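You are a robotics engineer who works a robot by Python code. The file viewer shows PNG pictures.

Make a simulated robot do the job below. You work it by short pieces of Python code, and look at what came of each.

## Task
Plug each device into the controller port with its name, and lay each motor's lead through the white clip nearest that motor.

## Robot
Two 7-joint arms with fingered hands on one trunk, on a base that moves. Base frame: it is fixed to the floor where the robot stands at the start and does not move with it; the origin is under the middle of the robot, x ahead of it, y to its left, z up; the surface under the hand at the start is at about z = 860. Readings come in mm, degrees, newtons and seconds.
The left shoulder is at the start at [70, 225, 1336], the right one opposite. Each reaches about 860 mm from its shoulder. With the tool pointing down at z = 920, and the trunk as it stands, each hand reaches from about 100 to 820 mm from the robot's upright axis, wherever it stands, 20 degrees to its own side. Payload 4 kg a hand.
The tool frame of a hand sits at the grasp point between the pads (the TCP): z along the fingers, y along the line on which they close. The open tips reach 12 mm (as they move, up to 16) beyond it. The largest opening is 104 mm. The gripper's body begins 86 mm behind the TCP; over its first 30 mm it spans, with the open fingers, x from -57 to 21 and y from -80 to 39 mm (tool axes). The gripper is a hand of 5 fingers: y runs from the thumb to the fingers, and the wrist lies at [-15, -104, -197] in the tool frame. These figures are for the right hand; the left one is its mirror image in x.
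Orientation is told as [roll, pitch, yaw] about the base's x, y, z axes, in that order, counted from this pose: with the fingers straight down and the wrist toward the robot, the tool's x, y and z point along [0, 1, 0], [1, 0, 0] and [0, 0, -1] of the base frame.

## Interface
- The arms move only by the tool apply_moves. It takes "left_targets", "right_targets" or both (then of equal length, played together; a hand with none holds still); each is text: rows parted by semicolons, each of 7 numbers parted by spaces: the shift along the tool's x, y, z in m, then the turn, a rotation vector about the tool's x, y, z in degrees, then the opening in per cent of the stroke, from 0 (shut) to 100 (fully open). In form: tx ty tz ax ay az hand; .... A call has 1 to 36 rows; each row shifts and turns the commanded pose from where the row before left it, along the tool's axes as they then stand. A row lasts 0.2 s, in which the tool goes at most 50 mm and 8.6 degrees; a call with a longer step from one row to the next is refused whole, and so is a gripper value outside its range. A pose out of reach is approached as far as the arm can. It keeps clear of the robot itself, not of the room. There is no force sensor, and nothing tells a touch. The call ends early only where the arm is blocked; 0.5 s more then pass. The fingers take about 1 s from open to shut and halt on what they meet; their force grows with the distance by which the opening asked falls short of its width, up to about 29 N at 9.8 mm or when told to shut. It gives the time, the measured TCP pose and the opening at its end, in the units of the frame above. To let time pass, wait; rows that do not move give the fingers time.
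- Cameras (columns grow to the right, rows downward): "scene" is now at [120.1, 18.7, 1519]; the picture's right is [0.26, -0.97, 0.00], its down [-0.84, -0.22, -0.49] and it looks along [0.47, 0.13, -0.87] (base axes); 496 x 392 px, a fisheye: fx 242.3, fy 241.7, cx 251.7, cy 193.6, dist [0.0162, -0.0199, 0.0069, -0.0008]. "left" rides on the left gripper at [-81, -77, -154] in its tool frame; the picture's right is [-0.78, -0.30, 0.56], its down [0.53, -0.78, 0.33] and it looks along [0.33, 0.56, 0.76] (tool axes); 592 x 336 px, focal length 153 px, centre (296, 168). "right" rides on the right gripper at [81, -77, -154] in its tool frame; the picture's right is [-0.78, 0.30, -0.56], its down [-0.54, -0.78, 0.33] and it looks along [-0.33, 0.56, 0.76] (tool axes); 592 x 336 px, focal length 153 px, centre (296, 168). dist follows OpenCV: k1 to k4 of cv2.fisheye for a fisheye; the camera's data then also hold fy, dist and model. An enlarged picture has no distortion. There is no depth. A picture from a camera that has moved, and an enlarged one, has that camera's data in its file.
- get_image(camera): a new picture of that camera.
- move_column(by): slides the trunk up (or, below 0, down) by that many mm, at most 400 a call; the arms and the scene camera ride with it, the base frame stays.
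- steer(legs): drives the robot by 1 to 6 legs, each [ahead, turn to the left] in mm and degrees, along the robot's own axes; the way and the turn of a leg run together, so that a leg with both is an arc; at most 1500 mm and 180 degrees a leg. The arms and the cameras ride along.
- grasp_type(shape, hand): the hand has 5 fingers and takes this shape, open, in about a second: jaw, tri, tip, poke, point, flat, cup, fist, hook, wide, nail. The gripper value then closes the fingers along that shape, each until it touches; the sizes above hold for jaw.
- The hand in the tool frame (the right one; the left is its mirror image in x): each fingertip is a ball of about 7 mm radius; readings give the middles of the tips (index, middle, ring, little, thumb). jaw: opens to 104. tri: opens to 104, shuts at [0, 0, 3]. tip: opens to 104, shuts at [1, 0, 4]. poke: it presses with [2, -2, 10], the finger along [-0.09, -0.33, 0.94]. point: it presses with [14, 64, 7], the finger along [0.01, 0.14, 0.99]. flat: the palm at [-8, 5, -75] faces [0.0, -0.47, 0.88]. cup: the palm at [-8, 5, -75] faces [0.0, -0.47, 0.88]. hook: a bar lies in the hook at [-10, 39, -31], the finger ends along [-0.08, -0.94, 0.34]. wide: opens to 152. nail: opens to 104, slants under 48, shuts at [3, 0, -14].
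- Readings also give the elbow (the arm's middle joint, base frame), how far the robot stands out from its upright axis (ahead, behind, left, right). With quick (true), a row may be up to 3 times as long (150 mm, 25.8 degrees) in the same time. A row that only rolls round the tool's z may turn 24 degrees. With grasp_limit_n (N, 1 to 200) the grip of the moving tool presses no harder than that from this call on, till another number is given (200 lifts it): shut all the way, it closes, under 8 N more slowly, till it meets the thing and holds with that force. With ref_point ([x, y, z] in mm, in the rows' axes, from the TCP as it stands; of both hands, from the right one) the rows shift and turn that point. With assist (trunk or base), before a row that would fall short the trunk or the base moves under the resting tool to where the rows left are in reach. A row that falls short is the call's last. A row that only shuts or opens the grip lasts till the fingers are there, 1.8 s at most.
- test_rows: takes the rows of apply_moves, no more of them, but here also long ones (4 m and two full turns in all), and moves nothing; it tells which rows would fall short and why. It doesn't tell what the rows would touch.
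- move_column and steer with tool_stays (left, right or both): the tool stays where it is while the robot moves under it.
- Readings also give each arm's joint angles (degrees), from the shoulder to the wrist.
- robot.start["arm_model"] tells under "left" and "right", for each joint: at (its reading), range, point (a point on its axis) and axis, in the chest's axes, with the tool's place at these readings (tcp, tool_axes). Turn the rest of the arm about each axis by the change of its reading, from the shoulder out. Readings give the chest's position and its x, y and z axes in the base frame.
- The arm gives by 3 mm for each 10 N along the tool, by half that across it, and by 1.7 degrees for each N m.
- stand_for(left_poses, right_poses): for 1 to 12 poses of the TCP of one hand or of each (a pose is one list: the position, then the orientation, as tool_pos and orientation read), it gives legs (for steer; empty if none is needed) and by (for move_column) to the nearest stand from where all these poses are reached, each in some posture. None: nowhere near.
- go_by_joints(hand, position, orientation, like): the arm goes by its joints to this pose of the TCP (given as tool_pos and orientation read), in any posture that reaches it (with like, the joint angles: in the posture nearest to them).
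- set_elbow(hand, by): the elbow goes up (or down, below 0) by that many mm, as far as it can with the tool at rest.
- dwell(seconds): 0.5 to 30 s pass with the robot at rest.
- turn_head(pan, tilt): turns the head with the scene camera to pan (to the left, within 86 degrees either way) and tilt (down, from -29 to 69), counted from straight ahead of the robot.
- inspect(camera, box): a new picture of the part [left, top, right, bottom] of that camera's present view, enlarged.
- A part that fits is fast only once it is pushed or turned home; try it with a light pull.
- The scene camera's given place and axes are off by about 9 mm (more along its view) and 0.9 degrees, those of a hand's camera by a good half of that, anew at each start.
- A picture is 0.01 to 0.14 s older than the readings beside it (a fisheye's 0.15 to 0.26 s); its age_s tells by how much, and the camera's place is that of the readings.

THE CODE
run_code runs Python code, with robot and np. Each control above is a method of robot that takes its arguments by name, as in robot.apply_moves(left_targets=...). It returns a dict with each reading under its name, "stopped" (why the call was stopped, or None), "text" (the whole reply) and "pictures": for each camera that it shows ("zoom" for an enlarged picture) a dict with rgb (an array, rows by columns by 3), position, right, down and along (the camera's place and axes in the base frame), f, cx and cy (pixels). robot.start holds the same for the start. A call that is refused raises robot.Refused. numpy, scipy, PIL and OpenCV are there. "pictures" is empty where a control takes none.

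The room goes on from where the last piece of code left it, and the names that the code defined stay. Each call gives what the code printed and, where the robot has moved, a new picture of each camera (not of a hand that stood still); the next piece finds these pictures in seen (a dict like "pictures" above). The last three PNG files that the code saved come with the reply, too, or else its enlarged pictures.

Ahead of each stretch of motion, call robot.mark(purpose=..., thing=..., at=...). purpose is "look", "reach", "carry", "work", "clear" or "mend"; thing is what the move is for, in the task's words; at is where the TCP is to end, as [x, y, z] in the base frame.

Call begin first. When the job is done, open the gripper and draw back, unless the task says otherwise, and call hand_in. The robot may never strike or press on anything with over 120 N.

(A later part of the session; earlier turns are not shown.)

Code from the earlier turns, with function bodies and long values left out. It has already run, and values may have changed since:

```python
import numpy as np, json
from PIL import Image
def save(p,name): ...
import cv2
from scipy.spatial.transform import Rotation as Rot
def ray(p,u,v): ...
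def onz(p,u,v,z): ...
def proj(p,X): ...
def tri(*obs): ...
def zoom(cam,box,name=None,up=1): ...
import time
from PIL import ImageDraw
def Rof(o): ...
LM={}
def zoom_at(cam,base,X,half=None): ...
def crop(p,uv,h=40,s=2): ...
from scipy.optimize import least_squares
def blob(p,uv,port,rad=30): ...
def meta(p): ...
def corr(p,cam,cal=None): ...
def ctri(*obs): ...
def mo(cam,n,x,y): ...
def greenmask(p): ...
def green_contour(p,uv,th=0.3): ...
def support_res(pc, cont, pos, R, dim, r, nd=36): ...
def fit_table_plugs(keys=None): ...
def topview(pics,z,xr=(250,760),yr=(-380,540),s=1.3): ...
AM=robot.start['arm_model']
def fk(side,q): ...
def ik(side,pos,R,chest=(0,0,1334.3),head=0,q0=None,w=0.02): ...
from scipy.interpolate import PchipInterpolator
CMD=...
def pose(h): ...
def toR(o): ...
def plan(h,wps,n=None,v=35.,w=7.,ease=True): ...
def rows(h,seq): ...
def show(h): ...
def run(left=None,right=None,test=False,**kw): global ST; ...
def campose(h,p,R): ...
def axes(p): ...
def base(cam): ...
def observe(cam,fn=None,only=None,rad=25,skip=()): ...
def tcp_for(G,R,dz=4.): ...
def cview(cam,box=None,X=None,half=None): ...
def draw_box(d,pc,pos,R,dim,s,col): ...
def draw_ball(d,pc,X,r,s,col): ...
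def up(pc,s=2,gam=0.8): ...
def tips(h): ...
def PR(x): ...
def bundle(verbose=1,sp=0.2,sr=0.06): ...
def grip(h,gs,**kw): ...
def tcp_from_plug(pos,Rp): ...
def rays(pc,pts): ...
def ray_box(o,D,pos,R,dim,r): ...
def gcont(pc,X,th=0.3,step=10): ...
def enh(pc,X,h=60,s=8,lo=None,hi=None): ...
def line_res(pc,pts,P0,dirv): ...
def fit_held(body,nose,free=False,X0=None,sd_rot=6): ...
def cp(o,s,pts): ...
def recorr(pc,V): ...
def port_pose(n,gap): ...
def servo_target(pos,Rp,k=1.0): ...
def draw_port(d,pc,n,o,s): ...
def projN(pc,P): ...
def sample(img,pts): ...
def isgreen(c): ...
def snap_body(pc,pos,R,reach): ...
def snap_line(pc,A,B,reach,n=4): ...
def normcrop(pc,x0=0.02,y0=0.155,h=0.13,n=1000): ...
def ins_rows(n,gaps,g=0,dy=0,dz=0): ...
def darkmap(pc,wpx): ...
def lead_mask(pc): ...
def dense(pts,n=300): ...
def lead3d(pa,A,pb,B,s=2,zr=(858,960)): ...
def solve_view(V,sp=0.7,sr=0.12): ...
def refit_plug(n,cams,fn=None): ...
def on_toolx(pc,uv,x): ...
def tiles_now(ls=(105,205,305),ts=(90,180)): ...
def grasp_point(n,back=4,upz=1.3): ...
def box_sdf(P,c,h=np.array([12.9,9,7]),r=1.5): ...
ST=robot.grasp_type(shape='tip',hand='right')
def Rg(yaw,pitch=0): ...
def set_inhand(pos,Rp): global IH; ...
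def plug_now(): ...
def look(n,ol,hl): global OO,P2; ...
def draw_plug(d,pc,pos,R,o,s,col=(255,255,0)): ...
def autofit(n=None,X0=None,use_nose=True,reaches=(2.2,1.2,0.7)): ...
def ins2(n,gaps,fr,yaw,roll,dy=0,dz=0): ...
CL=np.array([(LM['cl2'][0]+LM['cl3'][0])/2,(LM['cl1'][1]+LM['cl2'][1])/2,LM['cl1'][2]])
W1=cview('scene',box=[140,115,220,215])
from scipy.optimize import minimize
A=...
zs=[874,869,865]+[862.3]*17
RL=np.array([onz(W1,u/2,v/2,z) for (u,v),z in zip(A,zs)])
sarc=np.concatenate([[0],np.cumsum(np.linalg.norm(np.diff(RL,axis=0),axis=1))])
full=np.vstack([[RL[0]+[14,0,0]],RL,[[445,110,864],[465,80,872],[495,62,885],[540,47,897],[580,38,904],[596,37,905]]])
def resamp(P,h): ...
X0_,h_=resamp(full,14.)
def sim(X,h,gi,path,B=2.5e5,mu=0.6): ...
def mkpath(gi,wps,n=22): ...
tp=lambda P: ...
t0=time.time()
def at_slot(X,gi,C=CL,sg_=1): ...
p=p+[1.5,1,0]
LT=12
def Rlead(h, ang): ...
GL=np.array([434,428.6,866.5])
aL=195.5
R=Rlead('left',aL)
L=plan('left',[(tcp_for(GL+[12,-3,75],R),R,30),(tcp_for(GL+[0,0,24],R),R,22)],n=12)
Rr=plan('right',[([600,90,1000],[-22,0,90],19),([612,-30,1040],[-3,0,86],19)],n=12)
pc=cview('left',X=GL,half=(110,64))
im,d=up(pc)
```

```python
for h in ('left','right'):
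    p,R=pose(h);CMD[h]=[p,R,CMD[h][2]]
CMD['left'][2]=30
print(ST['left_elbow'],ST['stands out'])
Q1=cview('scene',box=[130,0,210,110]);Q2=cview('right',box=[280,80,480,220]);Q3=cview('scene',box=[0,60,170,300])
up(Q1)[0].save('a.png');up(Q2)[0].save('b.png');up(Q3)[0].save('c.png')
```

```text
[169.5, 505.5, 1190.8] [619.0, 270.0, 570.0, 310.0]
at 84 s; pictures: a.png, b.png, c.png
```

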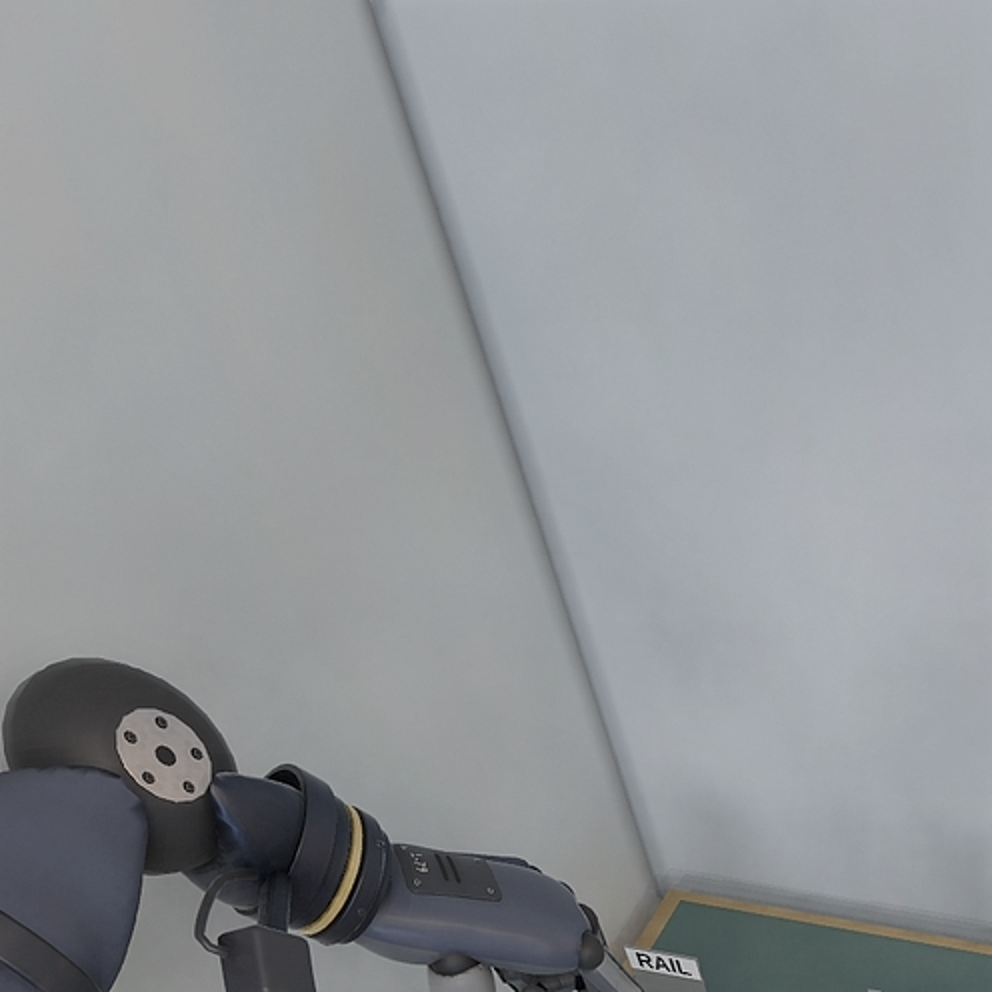

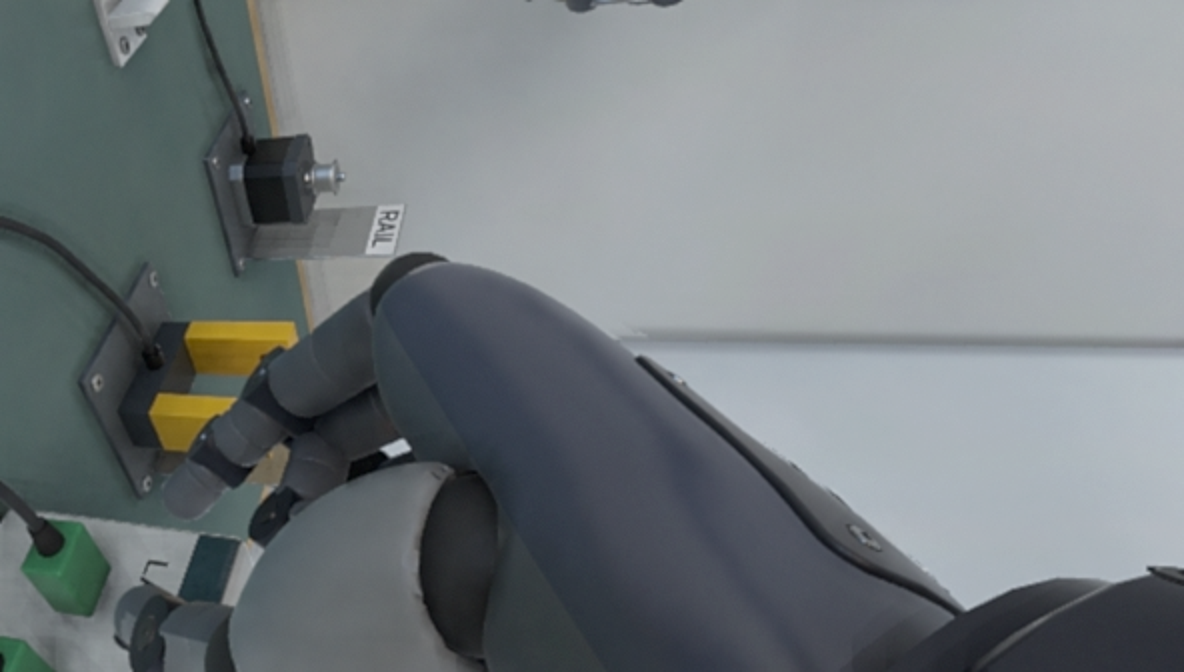

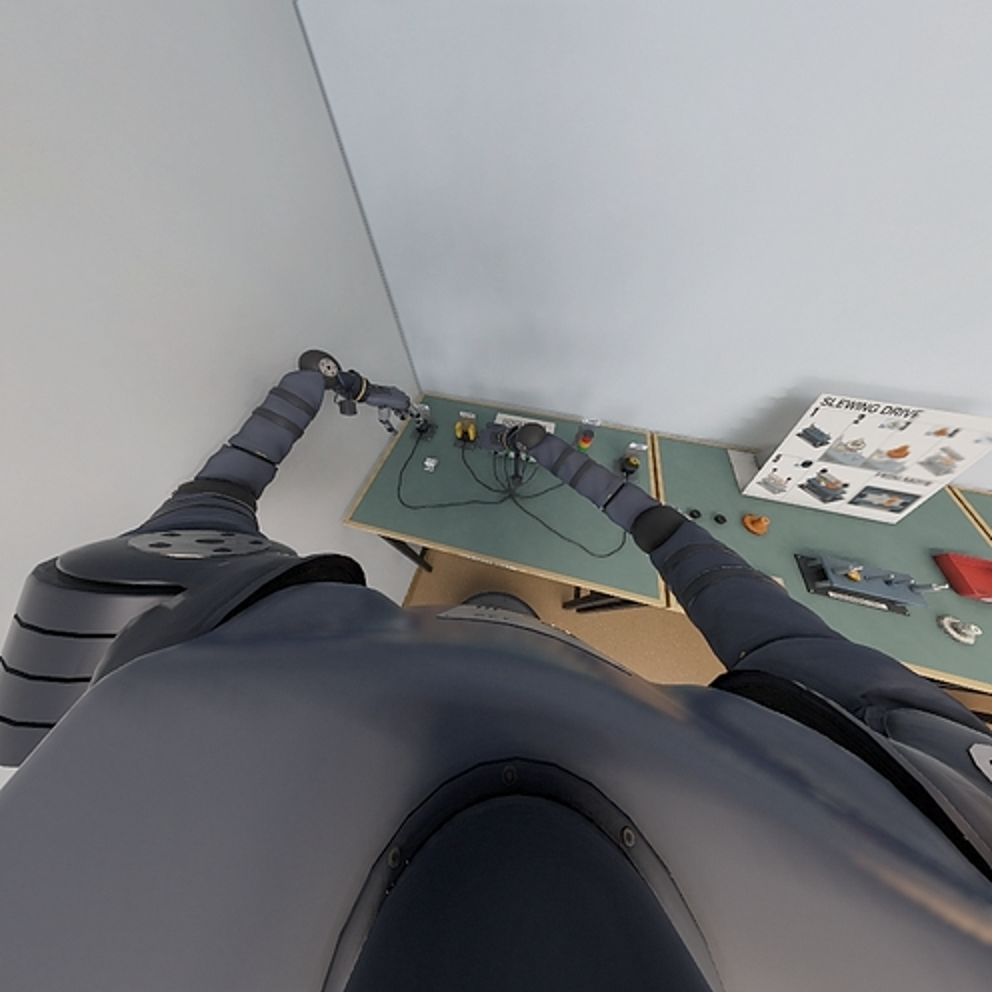

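```python
def hline(pc,uv):
    o,d=ray(pc,*uv);return o[:2],d[:2]/np.linalg.norm(d[:2])
for a,b in [((372,10),(700,336)),((655,870),(1100,345)),((520,460),(900,341))]:
    o1,d1=hline(Q1,np.array(a)/2);o2,d2=hline(Q2,np.array(b)/2);t=np.linalg.solve(np.c_[d1,-d2],o2-o1);print('corner',(o1+t[0]*d1).round(0))
print('bench corner',onz(Q1,667/2,892/2,860).round(0))
def ik_sw(side,pos,R,ey,q0,chest=(0,0,1335.)):
    p=np.array(pos)-chest;rg=np.array(AM[side]['range'])
    def res(q):
        a,b,pts=fk(side,q);return np.concatenate([a-p,Rot.from_matrix(b@R.T).as_rotvec()*200,[(pts[3][1]-ey)*0.05]])
    s=least_squares(res,np.array(q0,float),bounds=(rg[:,0],rg[:,1]),max_nfev=80);pts=fk(side,s.x)[2]
    return s.x.round(0),round(float(np.linalg.norm(s.fun[:6])),1),'elbow',(pts[3]+chest).round(0),'wrist',(pts[5]+chest).round(0)
q0=ST['left_joint angles'];p,R=pose('left')
for ey in (500,450,420,390): print('now',ik_sw('left',p,R,ey,q0))
for LT in (20,28):
  for G_,a_ in (([434,428.6,866.5],195.5),([410,421,866.5],203),([400,416,866.5],210),([533,310,870],270)):
    R=Rlead('left',a_);print(LT,a_,ik_sw('left',tcp_for(G_,R),R,420,q0))
```

```text
corner [883. 549.]
corner [881. 544.]
corner [885. 549.]
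bench corner [878. 537. 860.]
now (array([ 27.,  58., -18.,  88.,  84., -71., -43.]), 0.0, 'elbow', array([ 168.,  500., 1181.]), 'wrist', array([ 475.,  475., 1224.]))
now (array([ 23.,  43.,   1.,  88.,  69., -86., -46.]), 0.0, 'elbow', array([ 183.,  450., 1121.]), 'wrist', array([ 475.,  475., 1224.]))
now (array([ 24.,  36.,   8.,  88.,  62., -93., -49.]), 0.0, 'elbow', array([ 196.,  420., 1100.]), 'wrist', array([ 475.,  475., 1224.]))
now (array([ 25.,  29.,  15.,  88.,  54., -99., -53.]), 0.0, 'elbow', array([ 210.,  390., 1085.]), 'wrist', array([ 475.,  475., 1224.]))
20 195.5 (array([  -7.,   35.,   17.,   88.,   74.,  -75., -101.]), 0.0, 'elbow', array([  58.,  420., 1068.]), 'wrist', array([ 353.,  515., 1061.]))
20 203 (array([-15.,  35.,  19.,  96.,  73., -68., -93.]), 0.0, 'elbow', array([  18.,  420., 1073.]), 'wrist', array([ 319.,  496., 1061.]))
20 210 (array([-20.,  35.,  19., 101.,  70., -61., -84.]), 0.0, 'elbow', array([  -4.,  420., 1079.]), 'wrist', array([ 300.,  479., 1061.]))
20 270 (array([ 18.,  38., -38.,  98.,   3., -69.,  35.]), 0.0, 'elbow', array([ 166.,  420., 1086.]), 'wrist', array([ 429.,  255., 1064.]))
28 195.5 (array([ -13.,   35.,   18.,   91.,   77.,  -67., -107.]), 0.0, 'elbow', array([  30.,  420., 1071.]), 'wrist', array([ 328.,  508., 1051.]))
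28 203 (array([-21.,  35.,  19.,  99.,  75., -58., -98.]), 0.0, 'elbow', array([  -8.,  420., 1080.]), 'wrist', array([ 294.,  485., 1051.]))
28 210 (array([-26.,  35.,  18., 104.,  70., -51., -88.]), 0.0, 'elbow', array([ -28.,  420., 1087.]), 'wrist', array([ 277.,  466., 1051.]))
28 270 (array([ 23.,  39., -48.,  97.,  -2., -74.,  40.]), 0.0, 'elbow', array([ 187.,  420., 1095.]), 'wrist', array([ 429.,  229., 1055.]))
at 84 s; pictures: none, as the robot has not moved
```

```python
robot.mark(purpose='mend',thing='left elbow off the wall',at=[537,388,1028])
ST=robot.set_elbow(hand='left',by=-105);print(ST['text'])
for h in ('left','right'): show(h)
def jac(side,q):
    a,b,_=fk(side,q);J=np.zeros((6,7))
    for i in range(7):
        dq=np.array(q,float);dq[i]+=0.05;a2,b2,_=fk(side,dq);J[:3,i]=(a2-a)/0.05;J[3:,i]=Rot.from_matrix(b2@b.T).as_rotvec()*200/0.05
    return J,a,b
def track(side,q,seq,chest=np.array([0,0,1335.])):
    q=np.array(q,float);out=[]
    for P,R,_ in seq:
        for it in range(6):
            J,a,b=jac(side,q);e=np.concatenate([P-chest-a,Rot.from_matrix(R@b.T).as_rotvec()*200]);q=q+np.linalg.pinv(J)@e*(0.4 if it<3 else 1)
        pts=fk(side,q)[2];out.append((q.copy(),pts[3]+chest,pts[5]+chest))
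    return out
sv=list(CMD['left'])
CMD['left']=[np.array([614.8,-0.9,912.4]),Rof([40.5,-0.4,-96.2]),19]
t=track('left',[37.9,19.2,-54.5,77.3,57.5,-37.7,-75.9],plan('left',[([598,0,938],None),([570,70,985],[32,0,-88],35),([545,400,1030],[0,0,-45],60)],n=20));print('model',t[-1][0].round(0),t[-1][1].round(0),'seen 30 59 -23 85 86 -68 -41')
CMD['left']=[np.array([485.6,371,1146]),Rof([0,0,0]),19]
t=track('left',[19.5,52.4,4.0,121.1,51.1,-95.2,22.0],plan('left',[([470,190,1040],[18,0,-60],60)],n=13));print('model',t[-1][0].round(0),'seen 19 45 -24 126 49 -74 -21')
CMD['left']=sv
```

```text
time: 86.0
left_tool_pos: [534.8, 395.5, 1021.8]
left_orientation: [0.7, -0.6, -47.9]
left_opening: 51.5
left_shape: tip
left_fingertips: [[0.4, 33.9, 4.2], [8.6, -3.7, -47.2], [25.2, -6.4, -55.3], [35.3, -8.2, -61.6], [0.3, -34.6, 3.0]]
left_joint angles: [27.8, 22.4, 23.1, 87.0, 45.8, -105.1, -59.5]
left_elbow: [227.2, 359.2, 1076.1]
right_tool_pos: [596.5, 144.2, 947.2]
right_orientation: [-37.1, 0.2, 93.5]
right_opening: 18.5
right_shape: tip
right_fingertips: [[0.6, 17.0, 3.9], [-8.2, -4.1, -46.5], [-24.8, -6.8, -56.1], [-36.1, -8.4, -61.7], [-0.4, -17.6, 2.5]]
right_joint angles: [49.9, 3.6, -70.0, 70.8, 41.0, -40.0, -43.7]
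right_elbow: [327.6, -226.8, 1126.5]
trunk travel left (down, up): [-831.0, 109.0]
robot x, y, heading: [1.3, -2.6, -0.2]
stands out: [617.0, 270.0, 542.0, 308.0]
chest position: [0.5, 1.3, 1334.9]
chest axes: [[1.0, -0.0012, -0.0001], [0.0012, 1.0, -0.0004], [0.0001, 0.0004, 1.0]]
head pan, tilt: [14.8, 60.6]
left pos [ 534.8  395.5 1021.8] ori [0.7, -0.6, -47.9] open 51.5 err [-2.   7.1 -5.7] [-0.49  0.1   0.3 ] q [27.8, 22.4, 23.1, 87.0, 45.8, -105.1, -59.5] tips [0.4, 33.9, 4.2] [0.3, -34.6, 3.0]
right pos [596.5 144.2 947.2] ori [-37.1, 0.2, 93.5] open 18.5 err [-2.   8.8  0.2] [-0.4  -0.02  0.1 ] q [49.9, 3.6, -70.0, 70.8, 41.0, -40.0, -43.7] tips [0.6, 17.0, 3.9] [-0.4, -17.6, 2.5]
model [ 31.  60. -24.  85.  87. -68. -41.] [ 173.  506. 1196.] seen 30 59 -23 85 86 -68 -41
model [ 19.  44. -24. 126.  49. -75. -21.] seen 19 45 -24 126 49 -74 -21
at 86 s; pictures: scene
```

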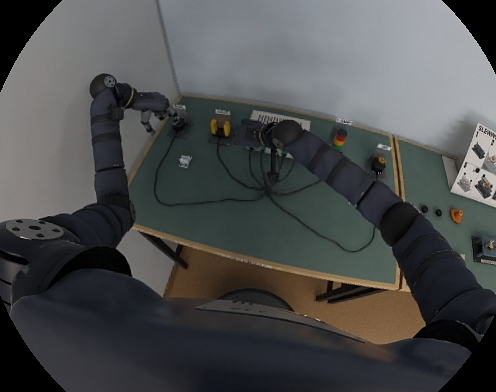

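```python
PH=cview('left',X=[400,416,862],half=(110,64));im,d=up(PH);im.save('a.png')
gi=18;P0=(X0_[gi]+X0_[gi+1])/2;dd=X0_[gi+1]-X0_[gi];print(P0,np.degrees(np.arctan2(dd[1],dd[0]))%360)
for yy,hd in ((325,270),(325,260),(315,262),(305,264)):
    for B,mu in ((2.5e5,0.6),(1.2e5,0.9)):
        X=sim(X0_,h_,gi,mkpath(gi,[[P0[0]+4,P0[1]-3,885,212],[485,355,912,240],[533,yy,906,hd]]),B,mu)
        print(yy,hd,B,at_slot(X,gi))
LT=26
GL=np.array([400,416.3,866.5]);aL=210;R=Rlead('left',aL)
L=plan('left',[(tcp_for(GL+[45,-25,95],R),Rlead('left',aL+4),28),(tcp_for(GL+[0,-2,28],R),R,22)],n=13)
t=track('left',ST['left_joint angles'],L)
for q,e,w in t[::2]: print(q.round(0),e.round(0),w.round(0))
sv=list(CMD['left']);CMD['left']=[L[-1][0],L[-1][1],22]
L2=plan('left',[(tcp_for(GL,R),R),(tcp_for([485,355,916],Rlead('left',240)),Rlead('left',240)),(tcp_for([533,320,870],Rlead('left',262)),Rlead('left',262))],n=15);CMD['left']=sv
for q,e,w in track('left',t[-1][0],L2)[::2]: print(q.round(0),e.round(0),w.round(0))
```

```text
[397.90964589 415.02717664 862.3       ] 210.0715795895519
325 270 250000.0 [(-9.2, 892.0), (-4.7, 899.0), (-1.4, 904.0)]
325 270 120000.0 [(-12.3, 886.0), (-6.4, 896.0), (-1.6, 903.0)]
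325 260 250000.0 [(-5.2, 892.0), (-1.1, 899.0), (1.0, 904.0)]
325 260 120000.0 [(-8.6, 886.0), (-2.8, 895.0), (0.6, 903.0)]
315 262 250000.0 [(-7.0, 886.0), (-3.5, 894.0), (-0.3, 901.0)]
315 262 120000.0 [(-7.4, 881.0), (-3.7, 890.0), (-0.3, 899.0)]
305 264 250000.0 [(-8.2, 881.0), (-5.5, 889.0), (-2.4, 896.0)]
305 264 120000.0 [(-5.9, 877.0), (-3.8, 885.0), (-1.4, 894.0)]
[  25.   21.   23.   91.   46. -105.  -60.] [ 217.  353. 1068.] [ 461.  471. 1221.]
[  18.   20.   25.  100.   46. -102.  -63.] [ 183.  348. 1050.] [ 424.  461. 1209.]
[  9.  18.  28. 107.  47. -97. -70.] [ 138.  337. 1032.] [ 382.  450. 1188.]
[  0.  15.  31. 113.  47. -90. -78.] [  88.  321. 1019.] [ 339.  439. 1160.]
[ -6.  13.  33. 114.  50. -86. -85.] [  54.  311. 1016.] [ 311.  442. 1132.]
[ -9.  13.  35. 111.  53. -84. -92.] [  35.  309. 1017.] [ 294.  456. 1105.]
[-11.  13.  37. 108.  55. -82. -97.] [  24.  309. 1019.] [ 283.  467. 1082.]
[-11.  12.  36. 105.  55. -80. -99.] [  23.  306. 1018.] [ 283.  469. 1065.]
[-11.  10.  36. 105.  52. -77. -97.] [  23.  294. 1015.] [ 282.  460. 1056.]
[ -9.   6.  34. 109.  43. -75. -88.] [  37.  270. 1009.] [ 297.  428. 1071.]
[ -3.   1.  30. 113.  29. -75. -76.] [  68.  238. 1005.] [ 327.  384. 1092.]
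[  2.  -6.  27. 113.  14. -73. -67.] [  98.  202. 1006.] [ 357.  342. 1103.]
[  5. -11.  25. 110.   2. -67. -59.] [ 116.  168. 1013.] [ 381.  308. 1095.]
[  8. -16.  25. 104.  -9. -61. -52.] [ 131.  141. 1021.] [ 402.  281. 1077.]
[ 10. -20.  26.  99. -17. -55. -46.] [ 142.  123. 1029.] [ 419.  261. 1057.]
at 86 s; pictures: a.png
```

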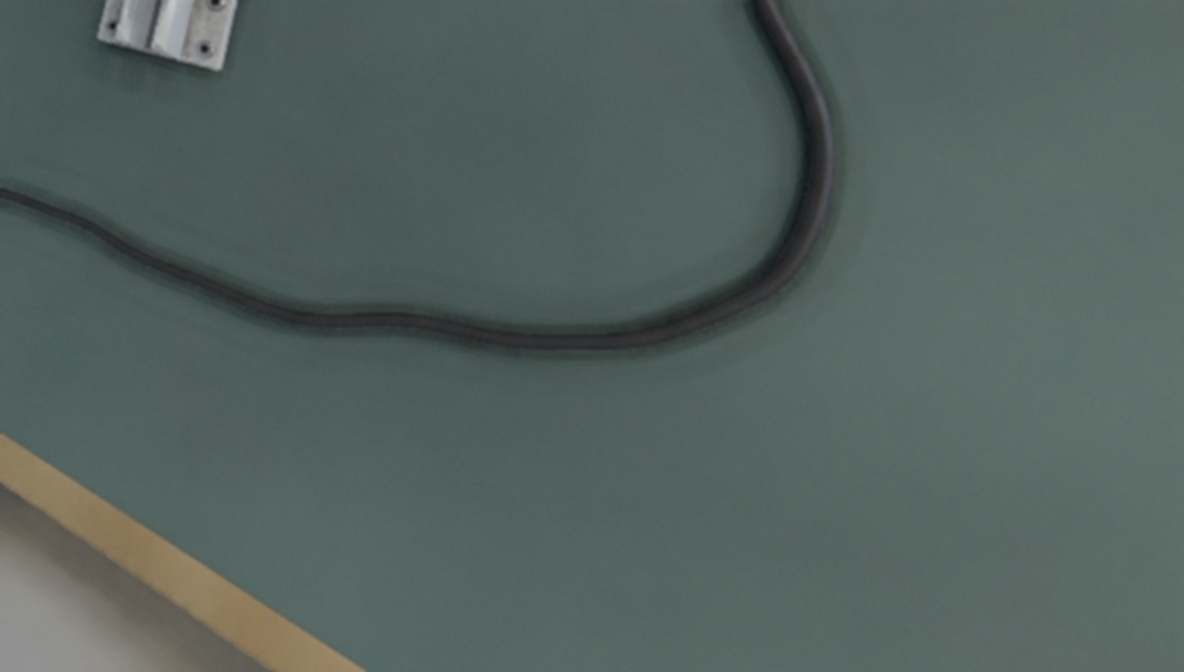

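```python
robot.mark(purpose='reach',thing='RAIL lead',at=[round(float(x)) for x in tcp_for(GL,R)])
CMD['left'][2]=48
L=plan('left',[(tcp_for(GL+[45,-27,95],R),Rlead('left',aL+4),28),(tcp_for(GL+[0,-5,32],R),R,22)],n=13)
Rr=plan('right',[([590,85,990],[-22,0,90],19),([585,-40,1020],[-3,0,86],19)],n=13)
run(L,Rr,test=True)
run(L,Rr);print(ST['left_elbow'],ST['stands out'])
pc=cview('left',X=GL,half=(110,64));im,d=up(pc)
for t in tips('left'): draw_ball(d,pc,t,7,2,(255,0,0))
d.line([tuple(a) for a in projN(pc,RL[5:13])*2],fill=(255,255,0));im.save('a.png');PH=pc
up(cview('scene',X=LM['AUX']-[30,0,0]))[0].save('b.png')
```

```text
every row is in reach
left fingertips at the last pose, as now bent (base frame): [[415.0, 388.0, 895.0], [383.0, 413.0, 944.0], [392.0, 422.0, 958.0], [397.0, 427.0, 969.0], [380.0, 447.0, 895.0]]
right fingertips at the last pose, as now bent (base frame): [[585.0, -20.0, 1018.0], [589.0, -41.0, 1069.0], [606.0, -45.0, 1079.0], [616.0, -47.0, 1086.0], [583.0, -55.0, 1019.0]]
t 89.9 stopped None chest [0.0, 0.9, 1336.1]
left pos [397.4 416.9 899.6] ori [26.0, -0.4, -59.8] open 24.5 err [-1.1  6.5 -2.5] [-0.35 -0.2   0.2 ] q [-12.9, 14.8, 35.7, 107.3, 57.4, -79.5, -95.6] tips [-0.7, 18.7, 4.7] [-0.1, -19.7, 3.4]
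right pos [ 582.6  -37.3 1021.2] ori [-3.3, 0.3, 86.3] open 18.5 err [-2.4  2.7  1.2] [-0.32 -0.28  0.3 ] q [57.4, 21.5, -55.5, 75.4, 79.2, -72.3, -47.8] tips [0.6, 17.0, 3.9] [-0.4, -17.6, 2.5]
[16.9, 319.0, 1023.2] [643.0, 270.0, 533.0, 412.0]
at 90 s; pictures: scene, right, left, a.png, b.png
```

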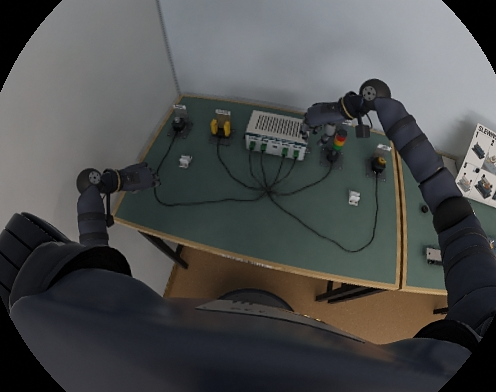

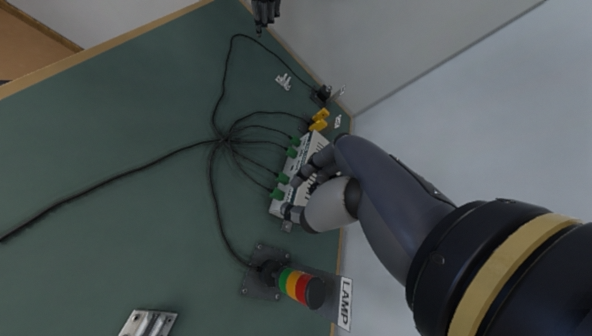

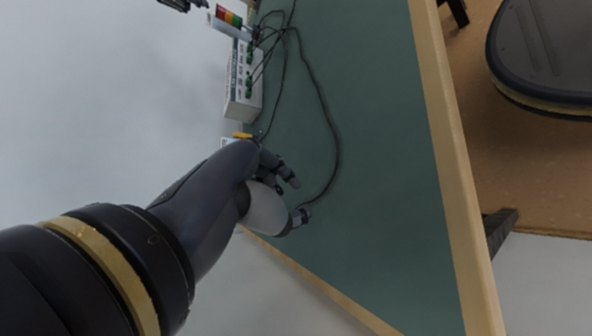

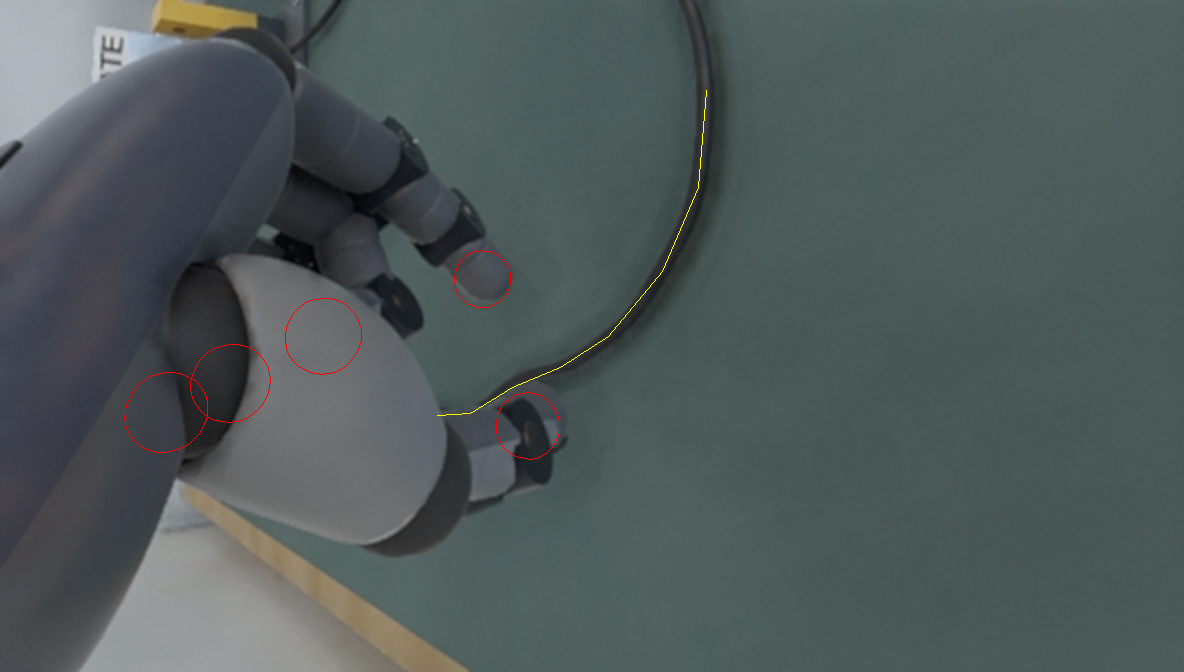

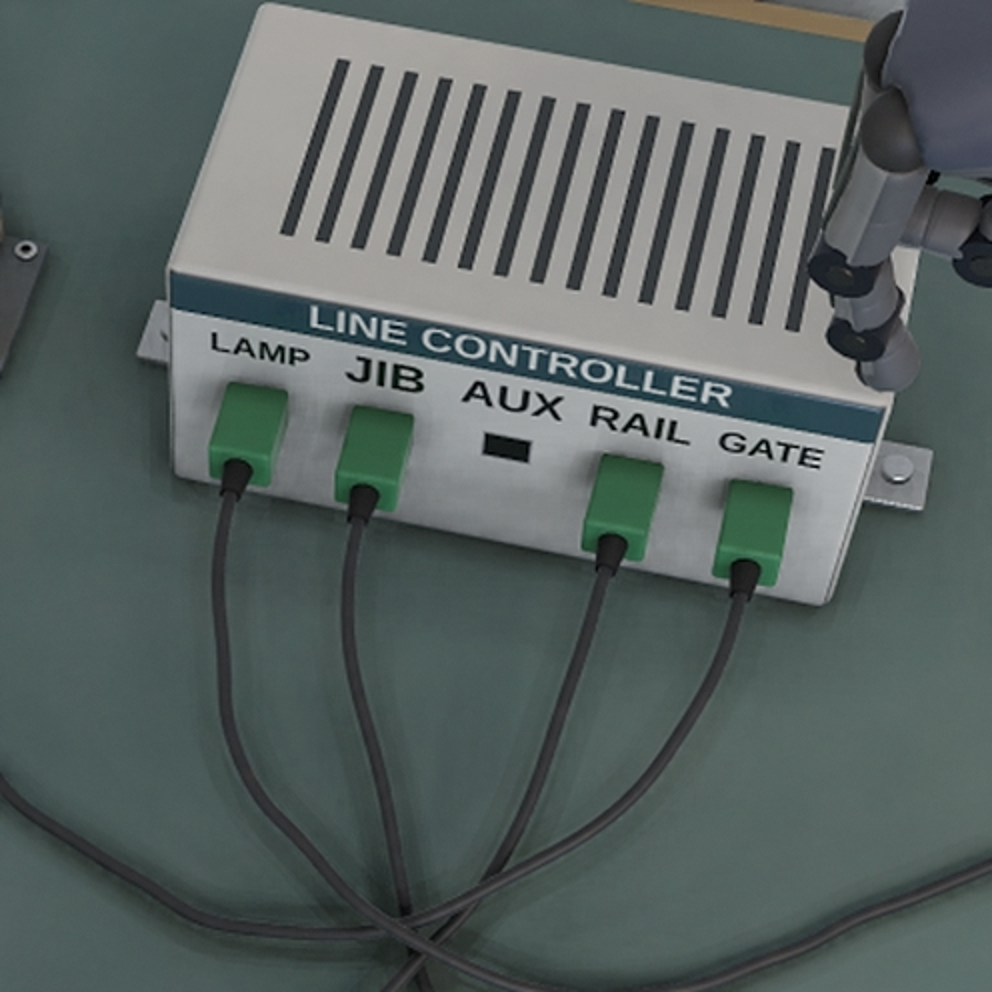

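```python
for h in ('left','right'):
    p,R=pose(h);CMD[h]=[p,R,CMD[h][2]]
def centre_line(pc,P3,wmm=6):
    # snap a 3D polyline to the dark lead in one picture; returns pixel points
    img=cv2.GaussianBlur(pc['rgb'].astype(np.float32),(0,0),0.7);uv=projN(pc,P3);T=np.gradient(uv,axis=0);T/=np.linalg.norm(T,axis=1)[:,None];out=[]
    for q,t,X in zip(uv,T,P3):
        n=np.array([t[1],-t[0]]);k=pc['f']/((X-pc['position'])@pc['along']);ts=np.arange(-wmm*k,wmm*k,0.25)
        c=sample(img,q+ts[:,None]*n);w=np.clip(0.085-(c[:,1]-c[:,0])/(c[:,1]+10),0,0.04)
        out.append(q+n*(ts*w).sum()/w.sum() if w.sum()>0 else [np.nan]*2)
    return np.array(out)
P3=dense(RL[7:12],20);uv=centre_line(PH,P3);Q=np.array([onz(PH,*q,862.3) for q in uv]);dq=np.gradient(Q,axis=0)
print(np.c_[Q[:,:2],np.degrees(np.arctan2(dq[:,1],dq[:,0]))%360].round(1))
```

```text
[[444.5 431.4 193. ]
 [439.5 430.3 190.6]
 [434.3 429.5 198.2]
 [430.2 427.2 200.6]
 [425.1 426.1 192.3]
 [420.  425.  193.7]
 [415.  423.6 199.6]
 [410.4 421.6 205. ]
 [406.  419.4 206. ]
 [401.5 417.2 204.9]
 [396.8 415.1 207.8]
 [392.4 412.4 214.7]
 [388.4 409.3 220.2]
 [384.7 405.9 224. ]
 [381.2 402.4 225.2]
 [377.7 398.9 227.6]
 [374.6 395.1 230.3]
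 [371.3 391.1 235.4]
 [368.8 386.7 243.5]
 [366.7 382.  246.4]]
at 90 s; pictures: none, as the robot has not moved
```

```python
GL=np.array([402.5,417.7,866.6]);aL=206.5;R=Rlead('left',aL);T=tcp_for(GL,R);print(T)
run(plan('left',[(T+[0,0,8],R,16),(T,R,16)],n=5));print(ST['left_elbow'],ST['stands out'])
def lead_pics(h,o,X,P3=None):
    for cam,fn in ((h,'a.png'),(o,'b.png')):
        if cam is None: continue
        bb=corr(base(cam),cam);z=zoom_at(cam,bb,X)
        if z is None: continue
        pc=corr(z,cam);im,d=up(pc,2,0.7)
        for t in (tips(h)[0],tips(h)[4]): draw_ball(d,pc,t,7,2,(255,0,0))
        if P3 is not None: d.line([tuple(a) for a in projN(pc,P3)*2],fill=(255,255,0))
        im.save(fn)
lead_pics('left','right',GL,Q)
print([t.round(1) for t in tips('left')])
```

```text
[400.93074639 416.91759901 870.19517619]
t 91.4 stopped None chest [-1.9, -0.1, 1335.1]
left pos [399.7 417.  871.2] ori [26.2, -0.2, -63.4] open 15.7 err [-1.2  0.1  1. ] [-0.09 -0.27  0.1 ] q [-12.4, 15.7, 33.8, 101.6, 59.0, -77.6, -101.9] tips [-1.7, 11.8, 3.4] [1.1, -15.6, 3.1]
[16.1, 324.9, 1025.2] [642.0, 270.0, 540.0, 412.0]
[array([405. , 406.4, 867.4]), array([386.8, 415.2, 916.8]), array([394.8, 423.2, 932.6]), array([402.1, 427.6, 943.7]), array([394.8, 432. , 868.8])]
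at 91 s; pictures: scene, left, a.png, b.png
```

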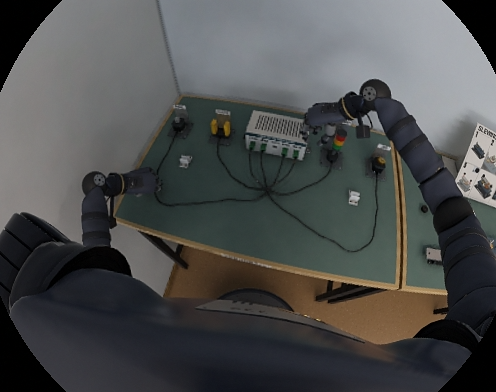

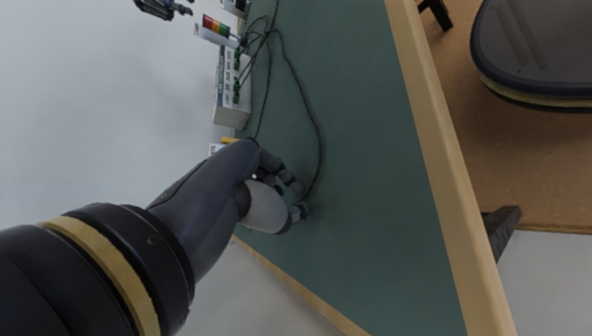

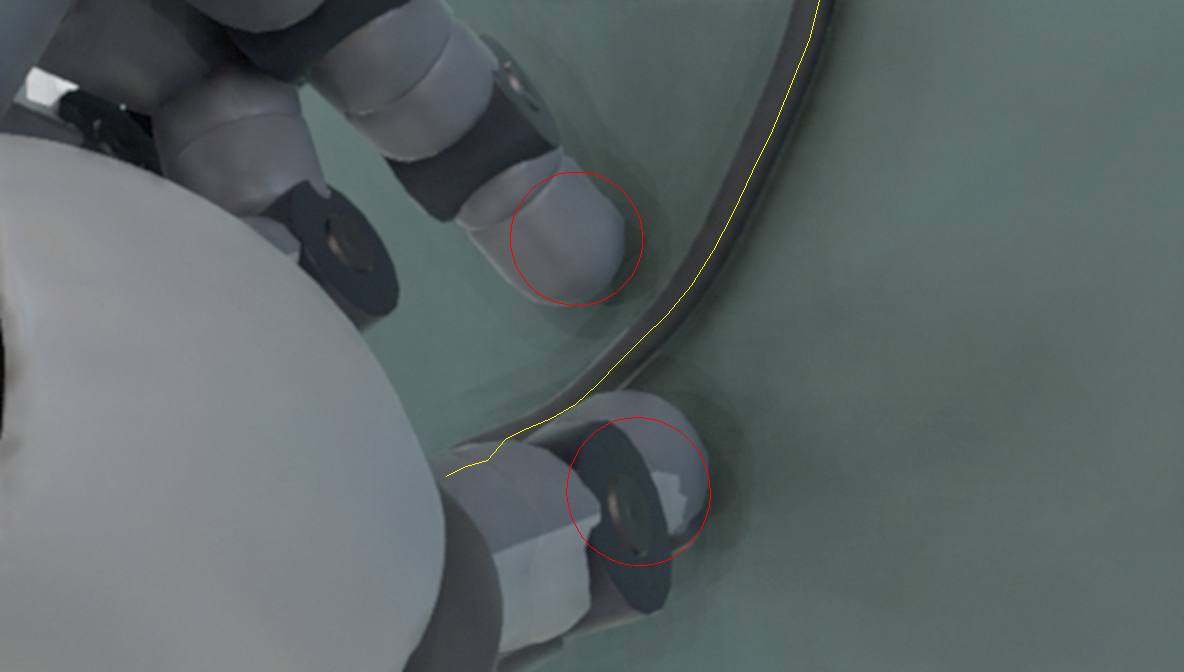

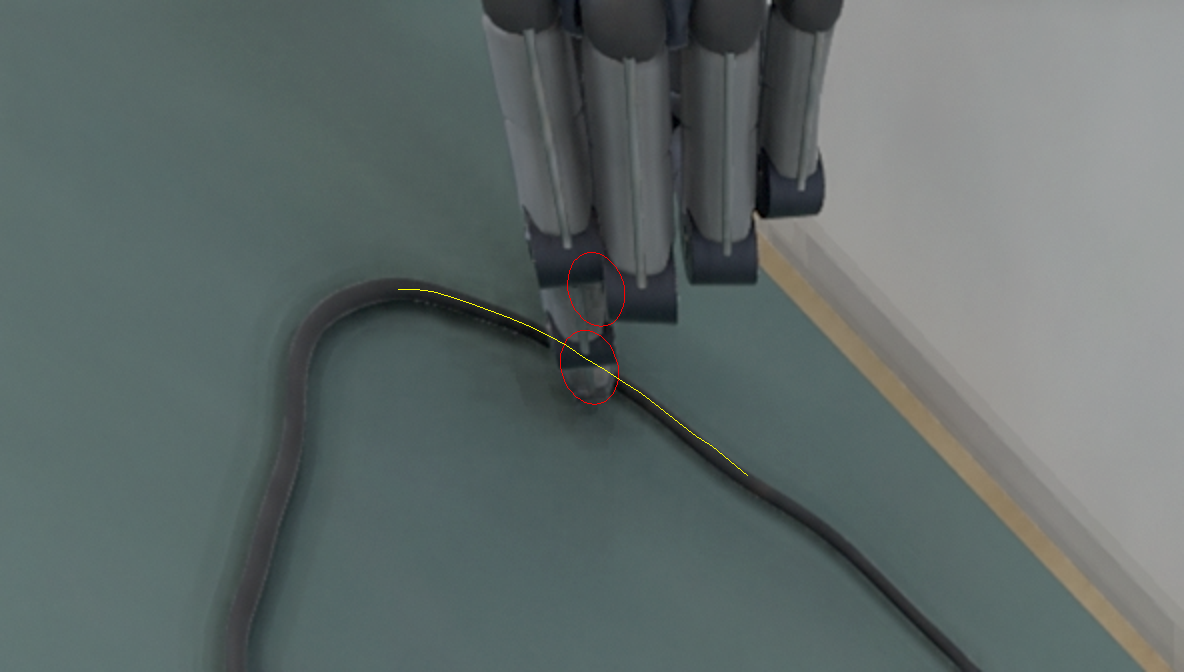

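```python
T=T+[0.3,0,-1.8]
run([(T,R,16),(T,R,0)],grasp_limit_n=8)
print([t.round(1) for t in tips('left')][::4])
pc=cview('left',X=GL,half=(30,18));up(pc,2,0.7)[0].save('c.png')
robot.mark(purpose='carry',thing='RAIL lead',at=[535,318,874])
run([(T+[0,0,3],R,0),(T+[1,-1,9],R,0),(T+[3,-3,17],R,0)])
lead_pics('left','right',GL+[3,-3,15])
```

```text
t 92.3 stopped None chest [-1.6, -2.2, 1336.0]
left pos [399.8 413.2 872.9] ori [26.3, -0.5, -63.7] open 0.0 err [-1.4 -3.7  4.5] [-0.31 -0.49 -0.2 ] q [-12.4, 15.7, 33.7, 101.5, 59.4, -77.5, -102.1] tips [-1.5, 8.4, 5.3] [0.0, -7.4, 2.2]
[array([404.4, 406.1, 867.6]), array([397.4, 420.3, 870.9])]
t 93.4 stopped None chest [0.3, 0.3, 1335.6]
left pos [403.7 414.2 884.7] ori [26.0, 0.1, -63.5] open 0.0 err [-0.5  0.3 -0.7] [0.09 0.04 0.  ] q [-11.7, 15.8, 33.9, 103.6, 58.2, -79.5, -99.7] tips [-1.7, 3.0, 4.0] [1.8, -3.7, 3.5]
at 94 s; pictures: scene, left, c.png, a.png, b.png
```

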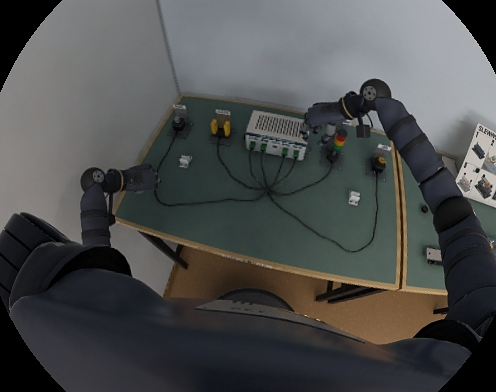

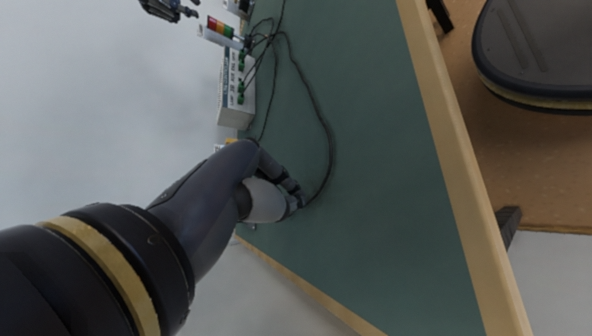

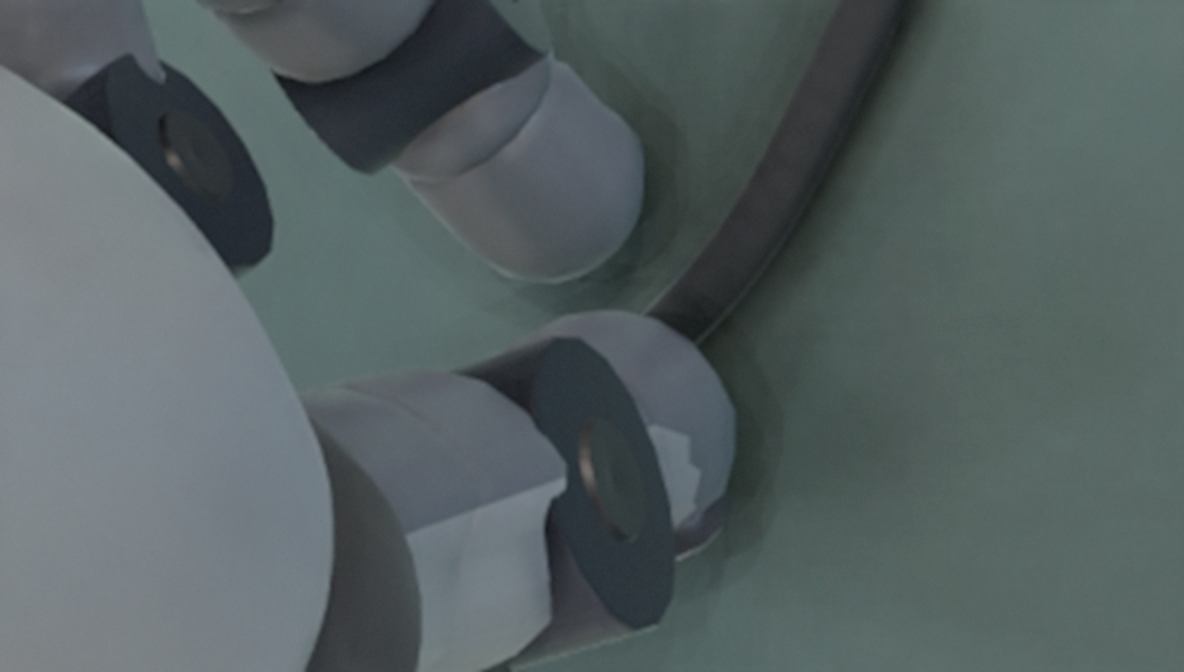

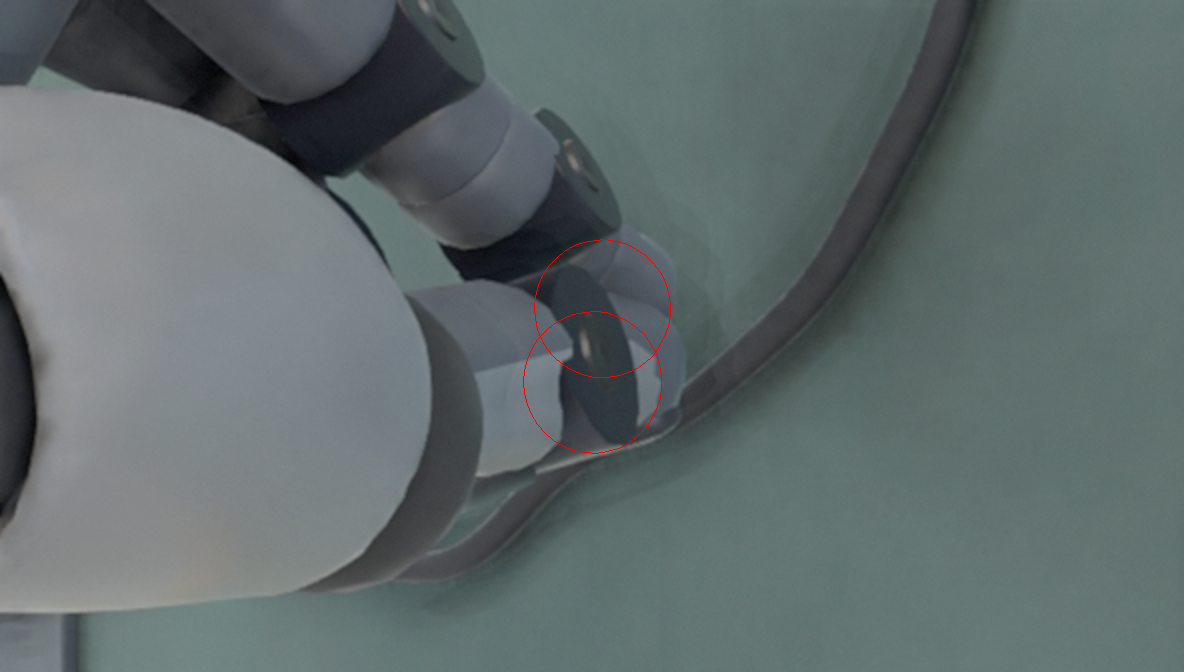

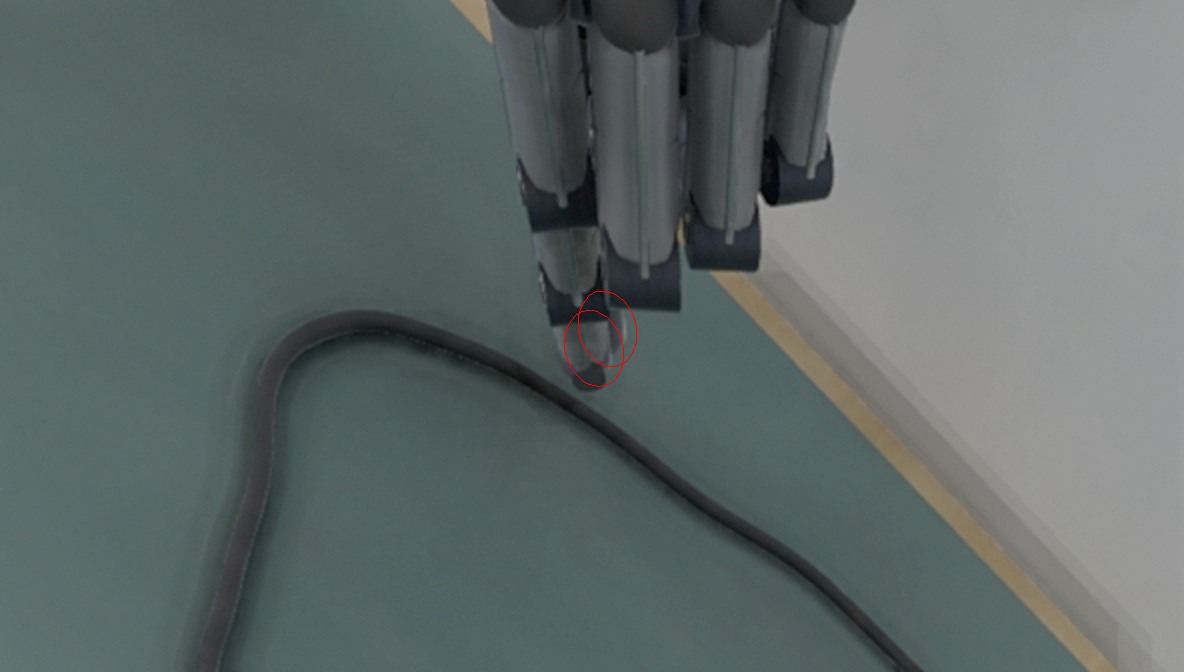

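```python
PHL=cview('left',X=GL+[-8,-8,0],half=(70,40));PHR=cview('right',X=GL);PHS=cview('scene',X=GL)
def lead_xy(pc,P3,z=862.3,wmm=7):
    uv=centre_line(pc,P3,wmm);Q=np.array([onz(pc,*q,z) if np.isfinite(q[0]) else [np.nan]*3 for q in uv]);dq=np.gradient(Q,axis=0)
    return Q,np.degrees(np.arctan2(dq[:,1],dq[:,0]))%360
P3=dense(RL[7:13],24)
QL,aL_=lead_xy(PHL,P3);QR,aR_=lead_xy(PHR,P3)
print(np.c_[QL[:,:2],aL_,QR[:,:2],aR_].round(1))
up(cview('left',X=pose('left')[0]+[0,0,-4],half=(25,14)),2,0.6)[0].save('a.png')
```

```text
[[443.9 432.2 191.1 444.4 429.2 199.9]
 [438.8 431.2 206.3 439.4 427.3 193.7]
 [435.3 428.    nan 434.4 426.7 190.9]
 [  nan   nan 182.9 429.5 425.4 192.6]
 [423.5 427.4   nan 424.6 424.5 193.3]
 [  nan   nan   nan 419.7 423.1 195.7]
 [  nan   nan   nan 414.9 421.8 200.1]
 [411.4 419.8   nan 410.1 419.6 199.2]
 [406.6 417.9 202.8 405.3 418.4 201.1]
 [402.  415.9 206.7 400.7 416.  206.3]
 [397.7 413.4 210.2 396.3 414.  216.6]
 [393.2 410.8 213.5 392.2 409.6 211.5]
 [389.  407.7 220.4 387.6 408.7 208.7]
 [385.4 404.2 223.2 383.7 405.  220.5]
 [381.6 400.7 222.9 379.9 402.1 225.9]
 [377.9 397.2 226.  376.6 397.6 226.2]
 [374.4 393.2 231.  372.8 394.7 227.8]
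 [371.3 389.  237.4 369.7 390.  233.2]
 [368.9 384.6 243.6 366.7 386.5 237.6]
 [366.9 380.2 250.6 364.7 382.2 249.8]
 [365.6 375.4 255.4 363.3 377.3 253.7]
 [364.4 370.5 258.7 361.8 372.4 258.9]
 [363.6 365.3 261.4 361.2 366.6 265. ]
 [362.8 360.1 261.5 360.8 361.  266.3]]
at 95 s; pictures: a.png
```

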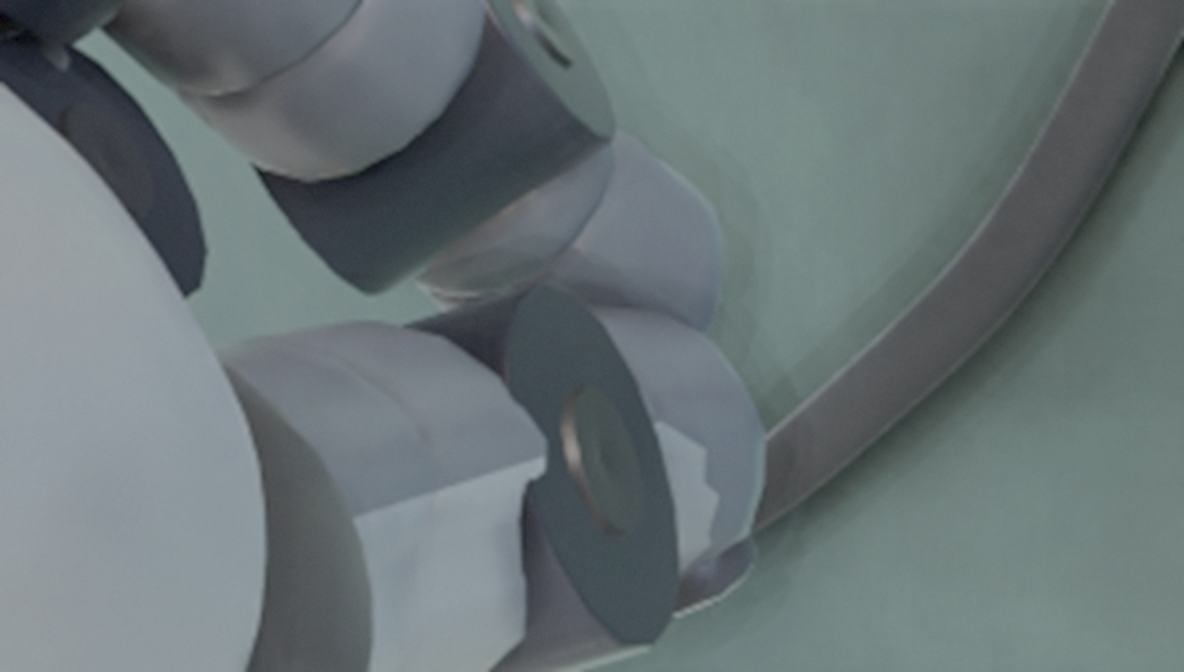

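```python
def Rlead(h,ang,pitch=-3): return Rot.from_euler('ZY',[ang-(270 if h=='left' else 90),pitch],degrees=True).as_matrix()@Rof([LT if h=='left' else -LT,0,0])
GL=np.array([394.8,411.8,867.9]);aL=212.5;R=Rlead('left',aL);T=tcp_for(GL,R)+[0.4,0,0];print(T)
robot.mark(purpose='mend',thing='RAIL lead',at=[round(float(x)) for x in T])
seq=plan('left',[(T+[1,0,9],R,9),(T,R,9)],n=5);seq=[(a,b,9) for a,b,_ in seq]
print(track('left',ST['left_joint angles'],seq)[-1][1:])
run(seq);print(ST['stands out'],[t.round(1) for t in tips('left')][::4])
pc=cview('left',X=GL,half=(25,14));im,d=up(pc,2,0.6)
for t in tips('left')[::4]: draw_ball(d,pc,t,7,2,(255,0,0))
im.save('a.png')
pc=cview('right',X=GL,half=(25,14));up(pc,2,0.6)[0].save('b.png')
```

```text
[393.62002943 411.01654341 871.49024912]
(array([   9.78312959,  302.36395156, 1019.3118839 ]), array([ 270.84679177,  467.92925125, 1049.59355212]))
t 96.1 stopped None chest [-1.0, -1.2, 1335.4]
left pos [392.3 410.2 872.9] ori [26.0, -2.7, -57.1] open 9.7 err [-1.3 -0.8  1.4] [0.25 0.16 0.4 ] q [-15.7, 14.0, 34.0, 104.3, 59.5, -72.5, -96.9] tips [-1.1, 10.6, 4.2] [0.6, -12.1, 3.3]
[642.0, 270.0, 528.0, 412.0] [array([398.9, 401.6, 869.1]), array([387.5, 421.3, 869.6])]
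at 96 s; pictures: scene, left, a.png, b.png
```

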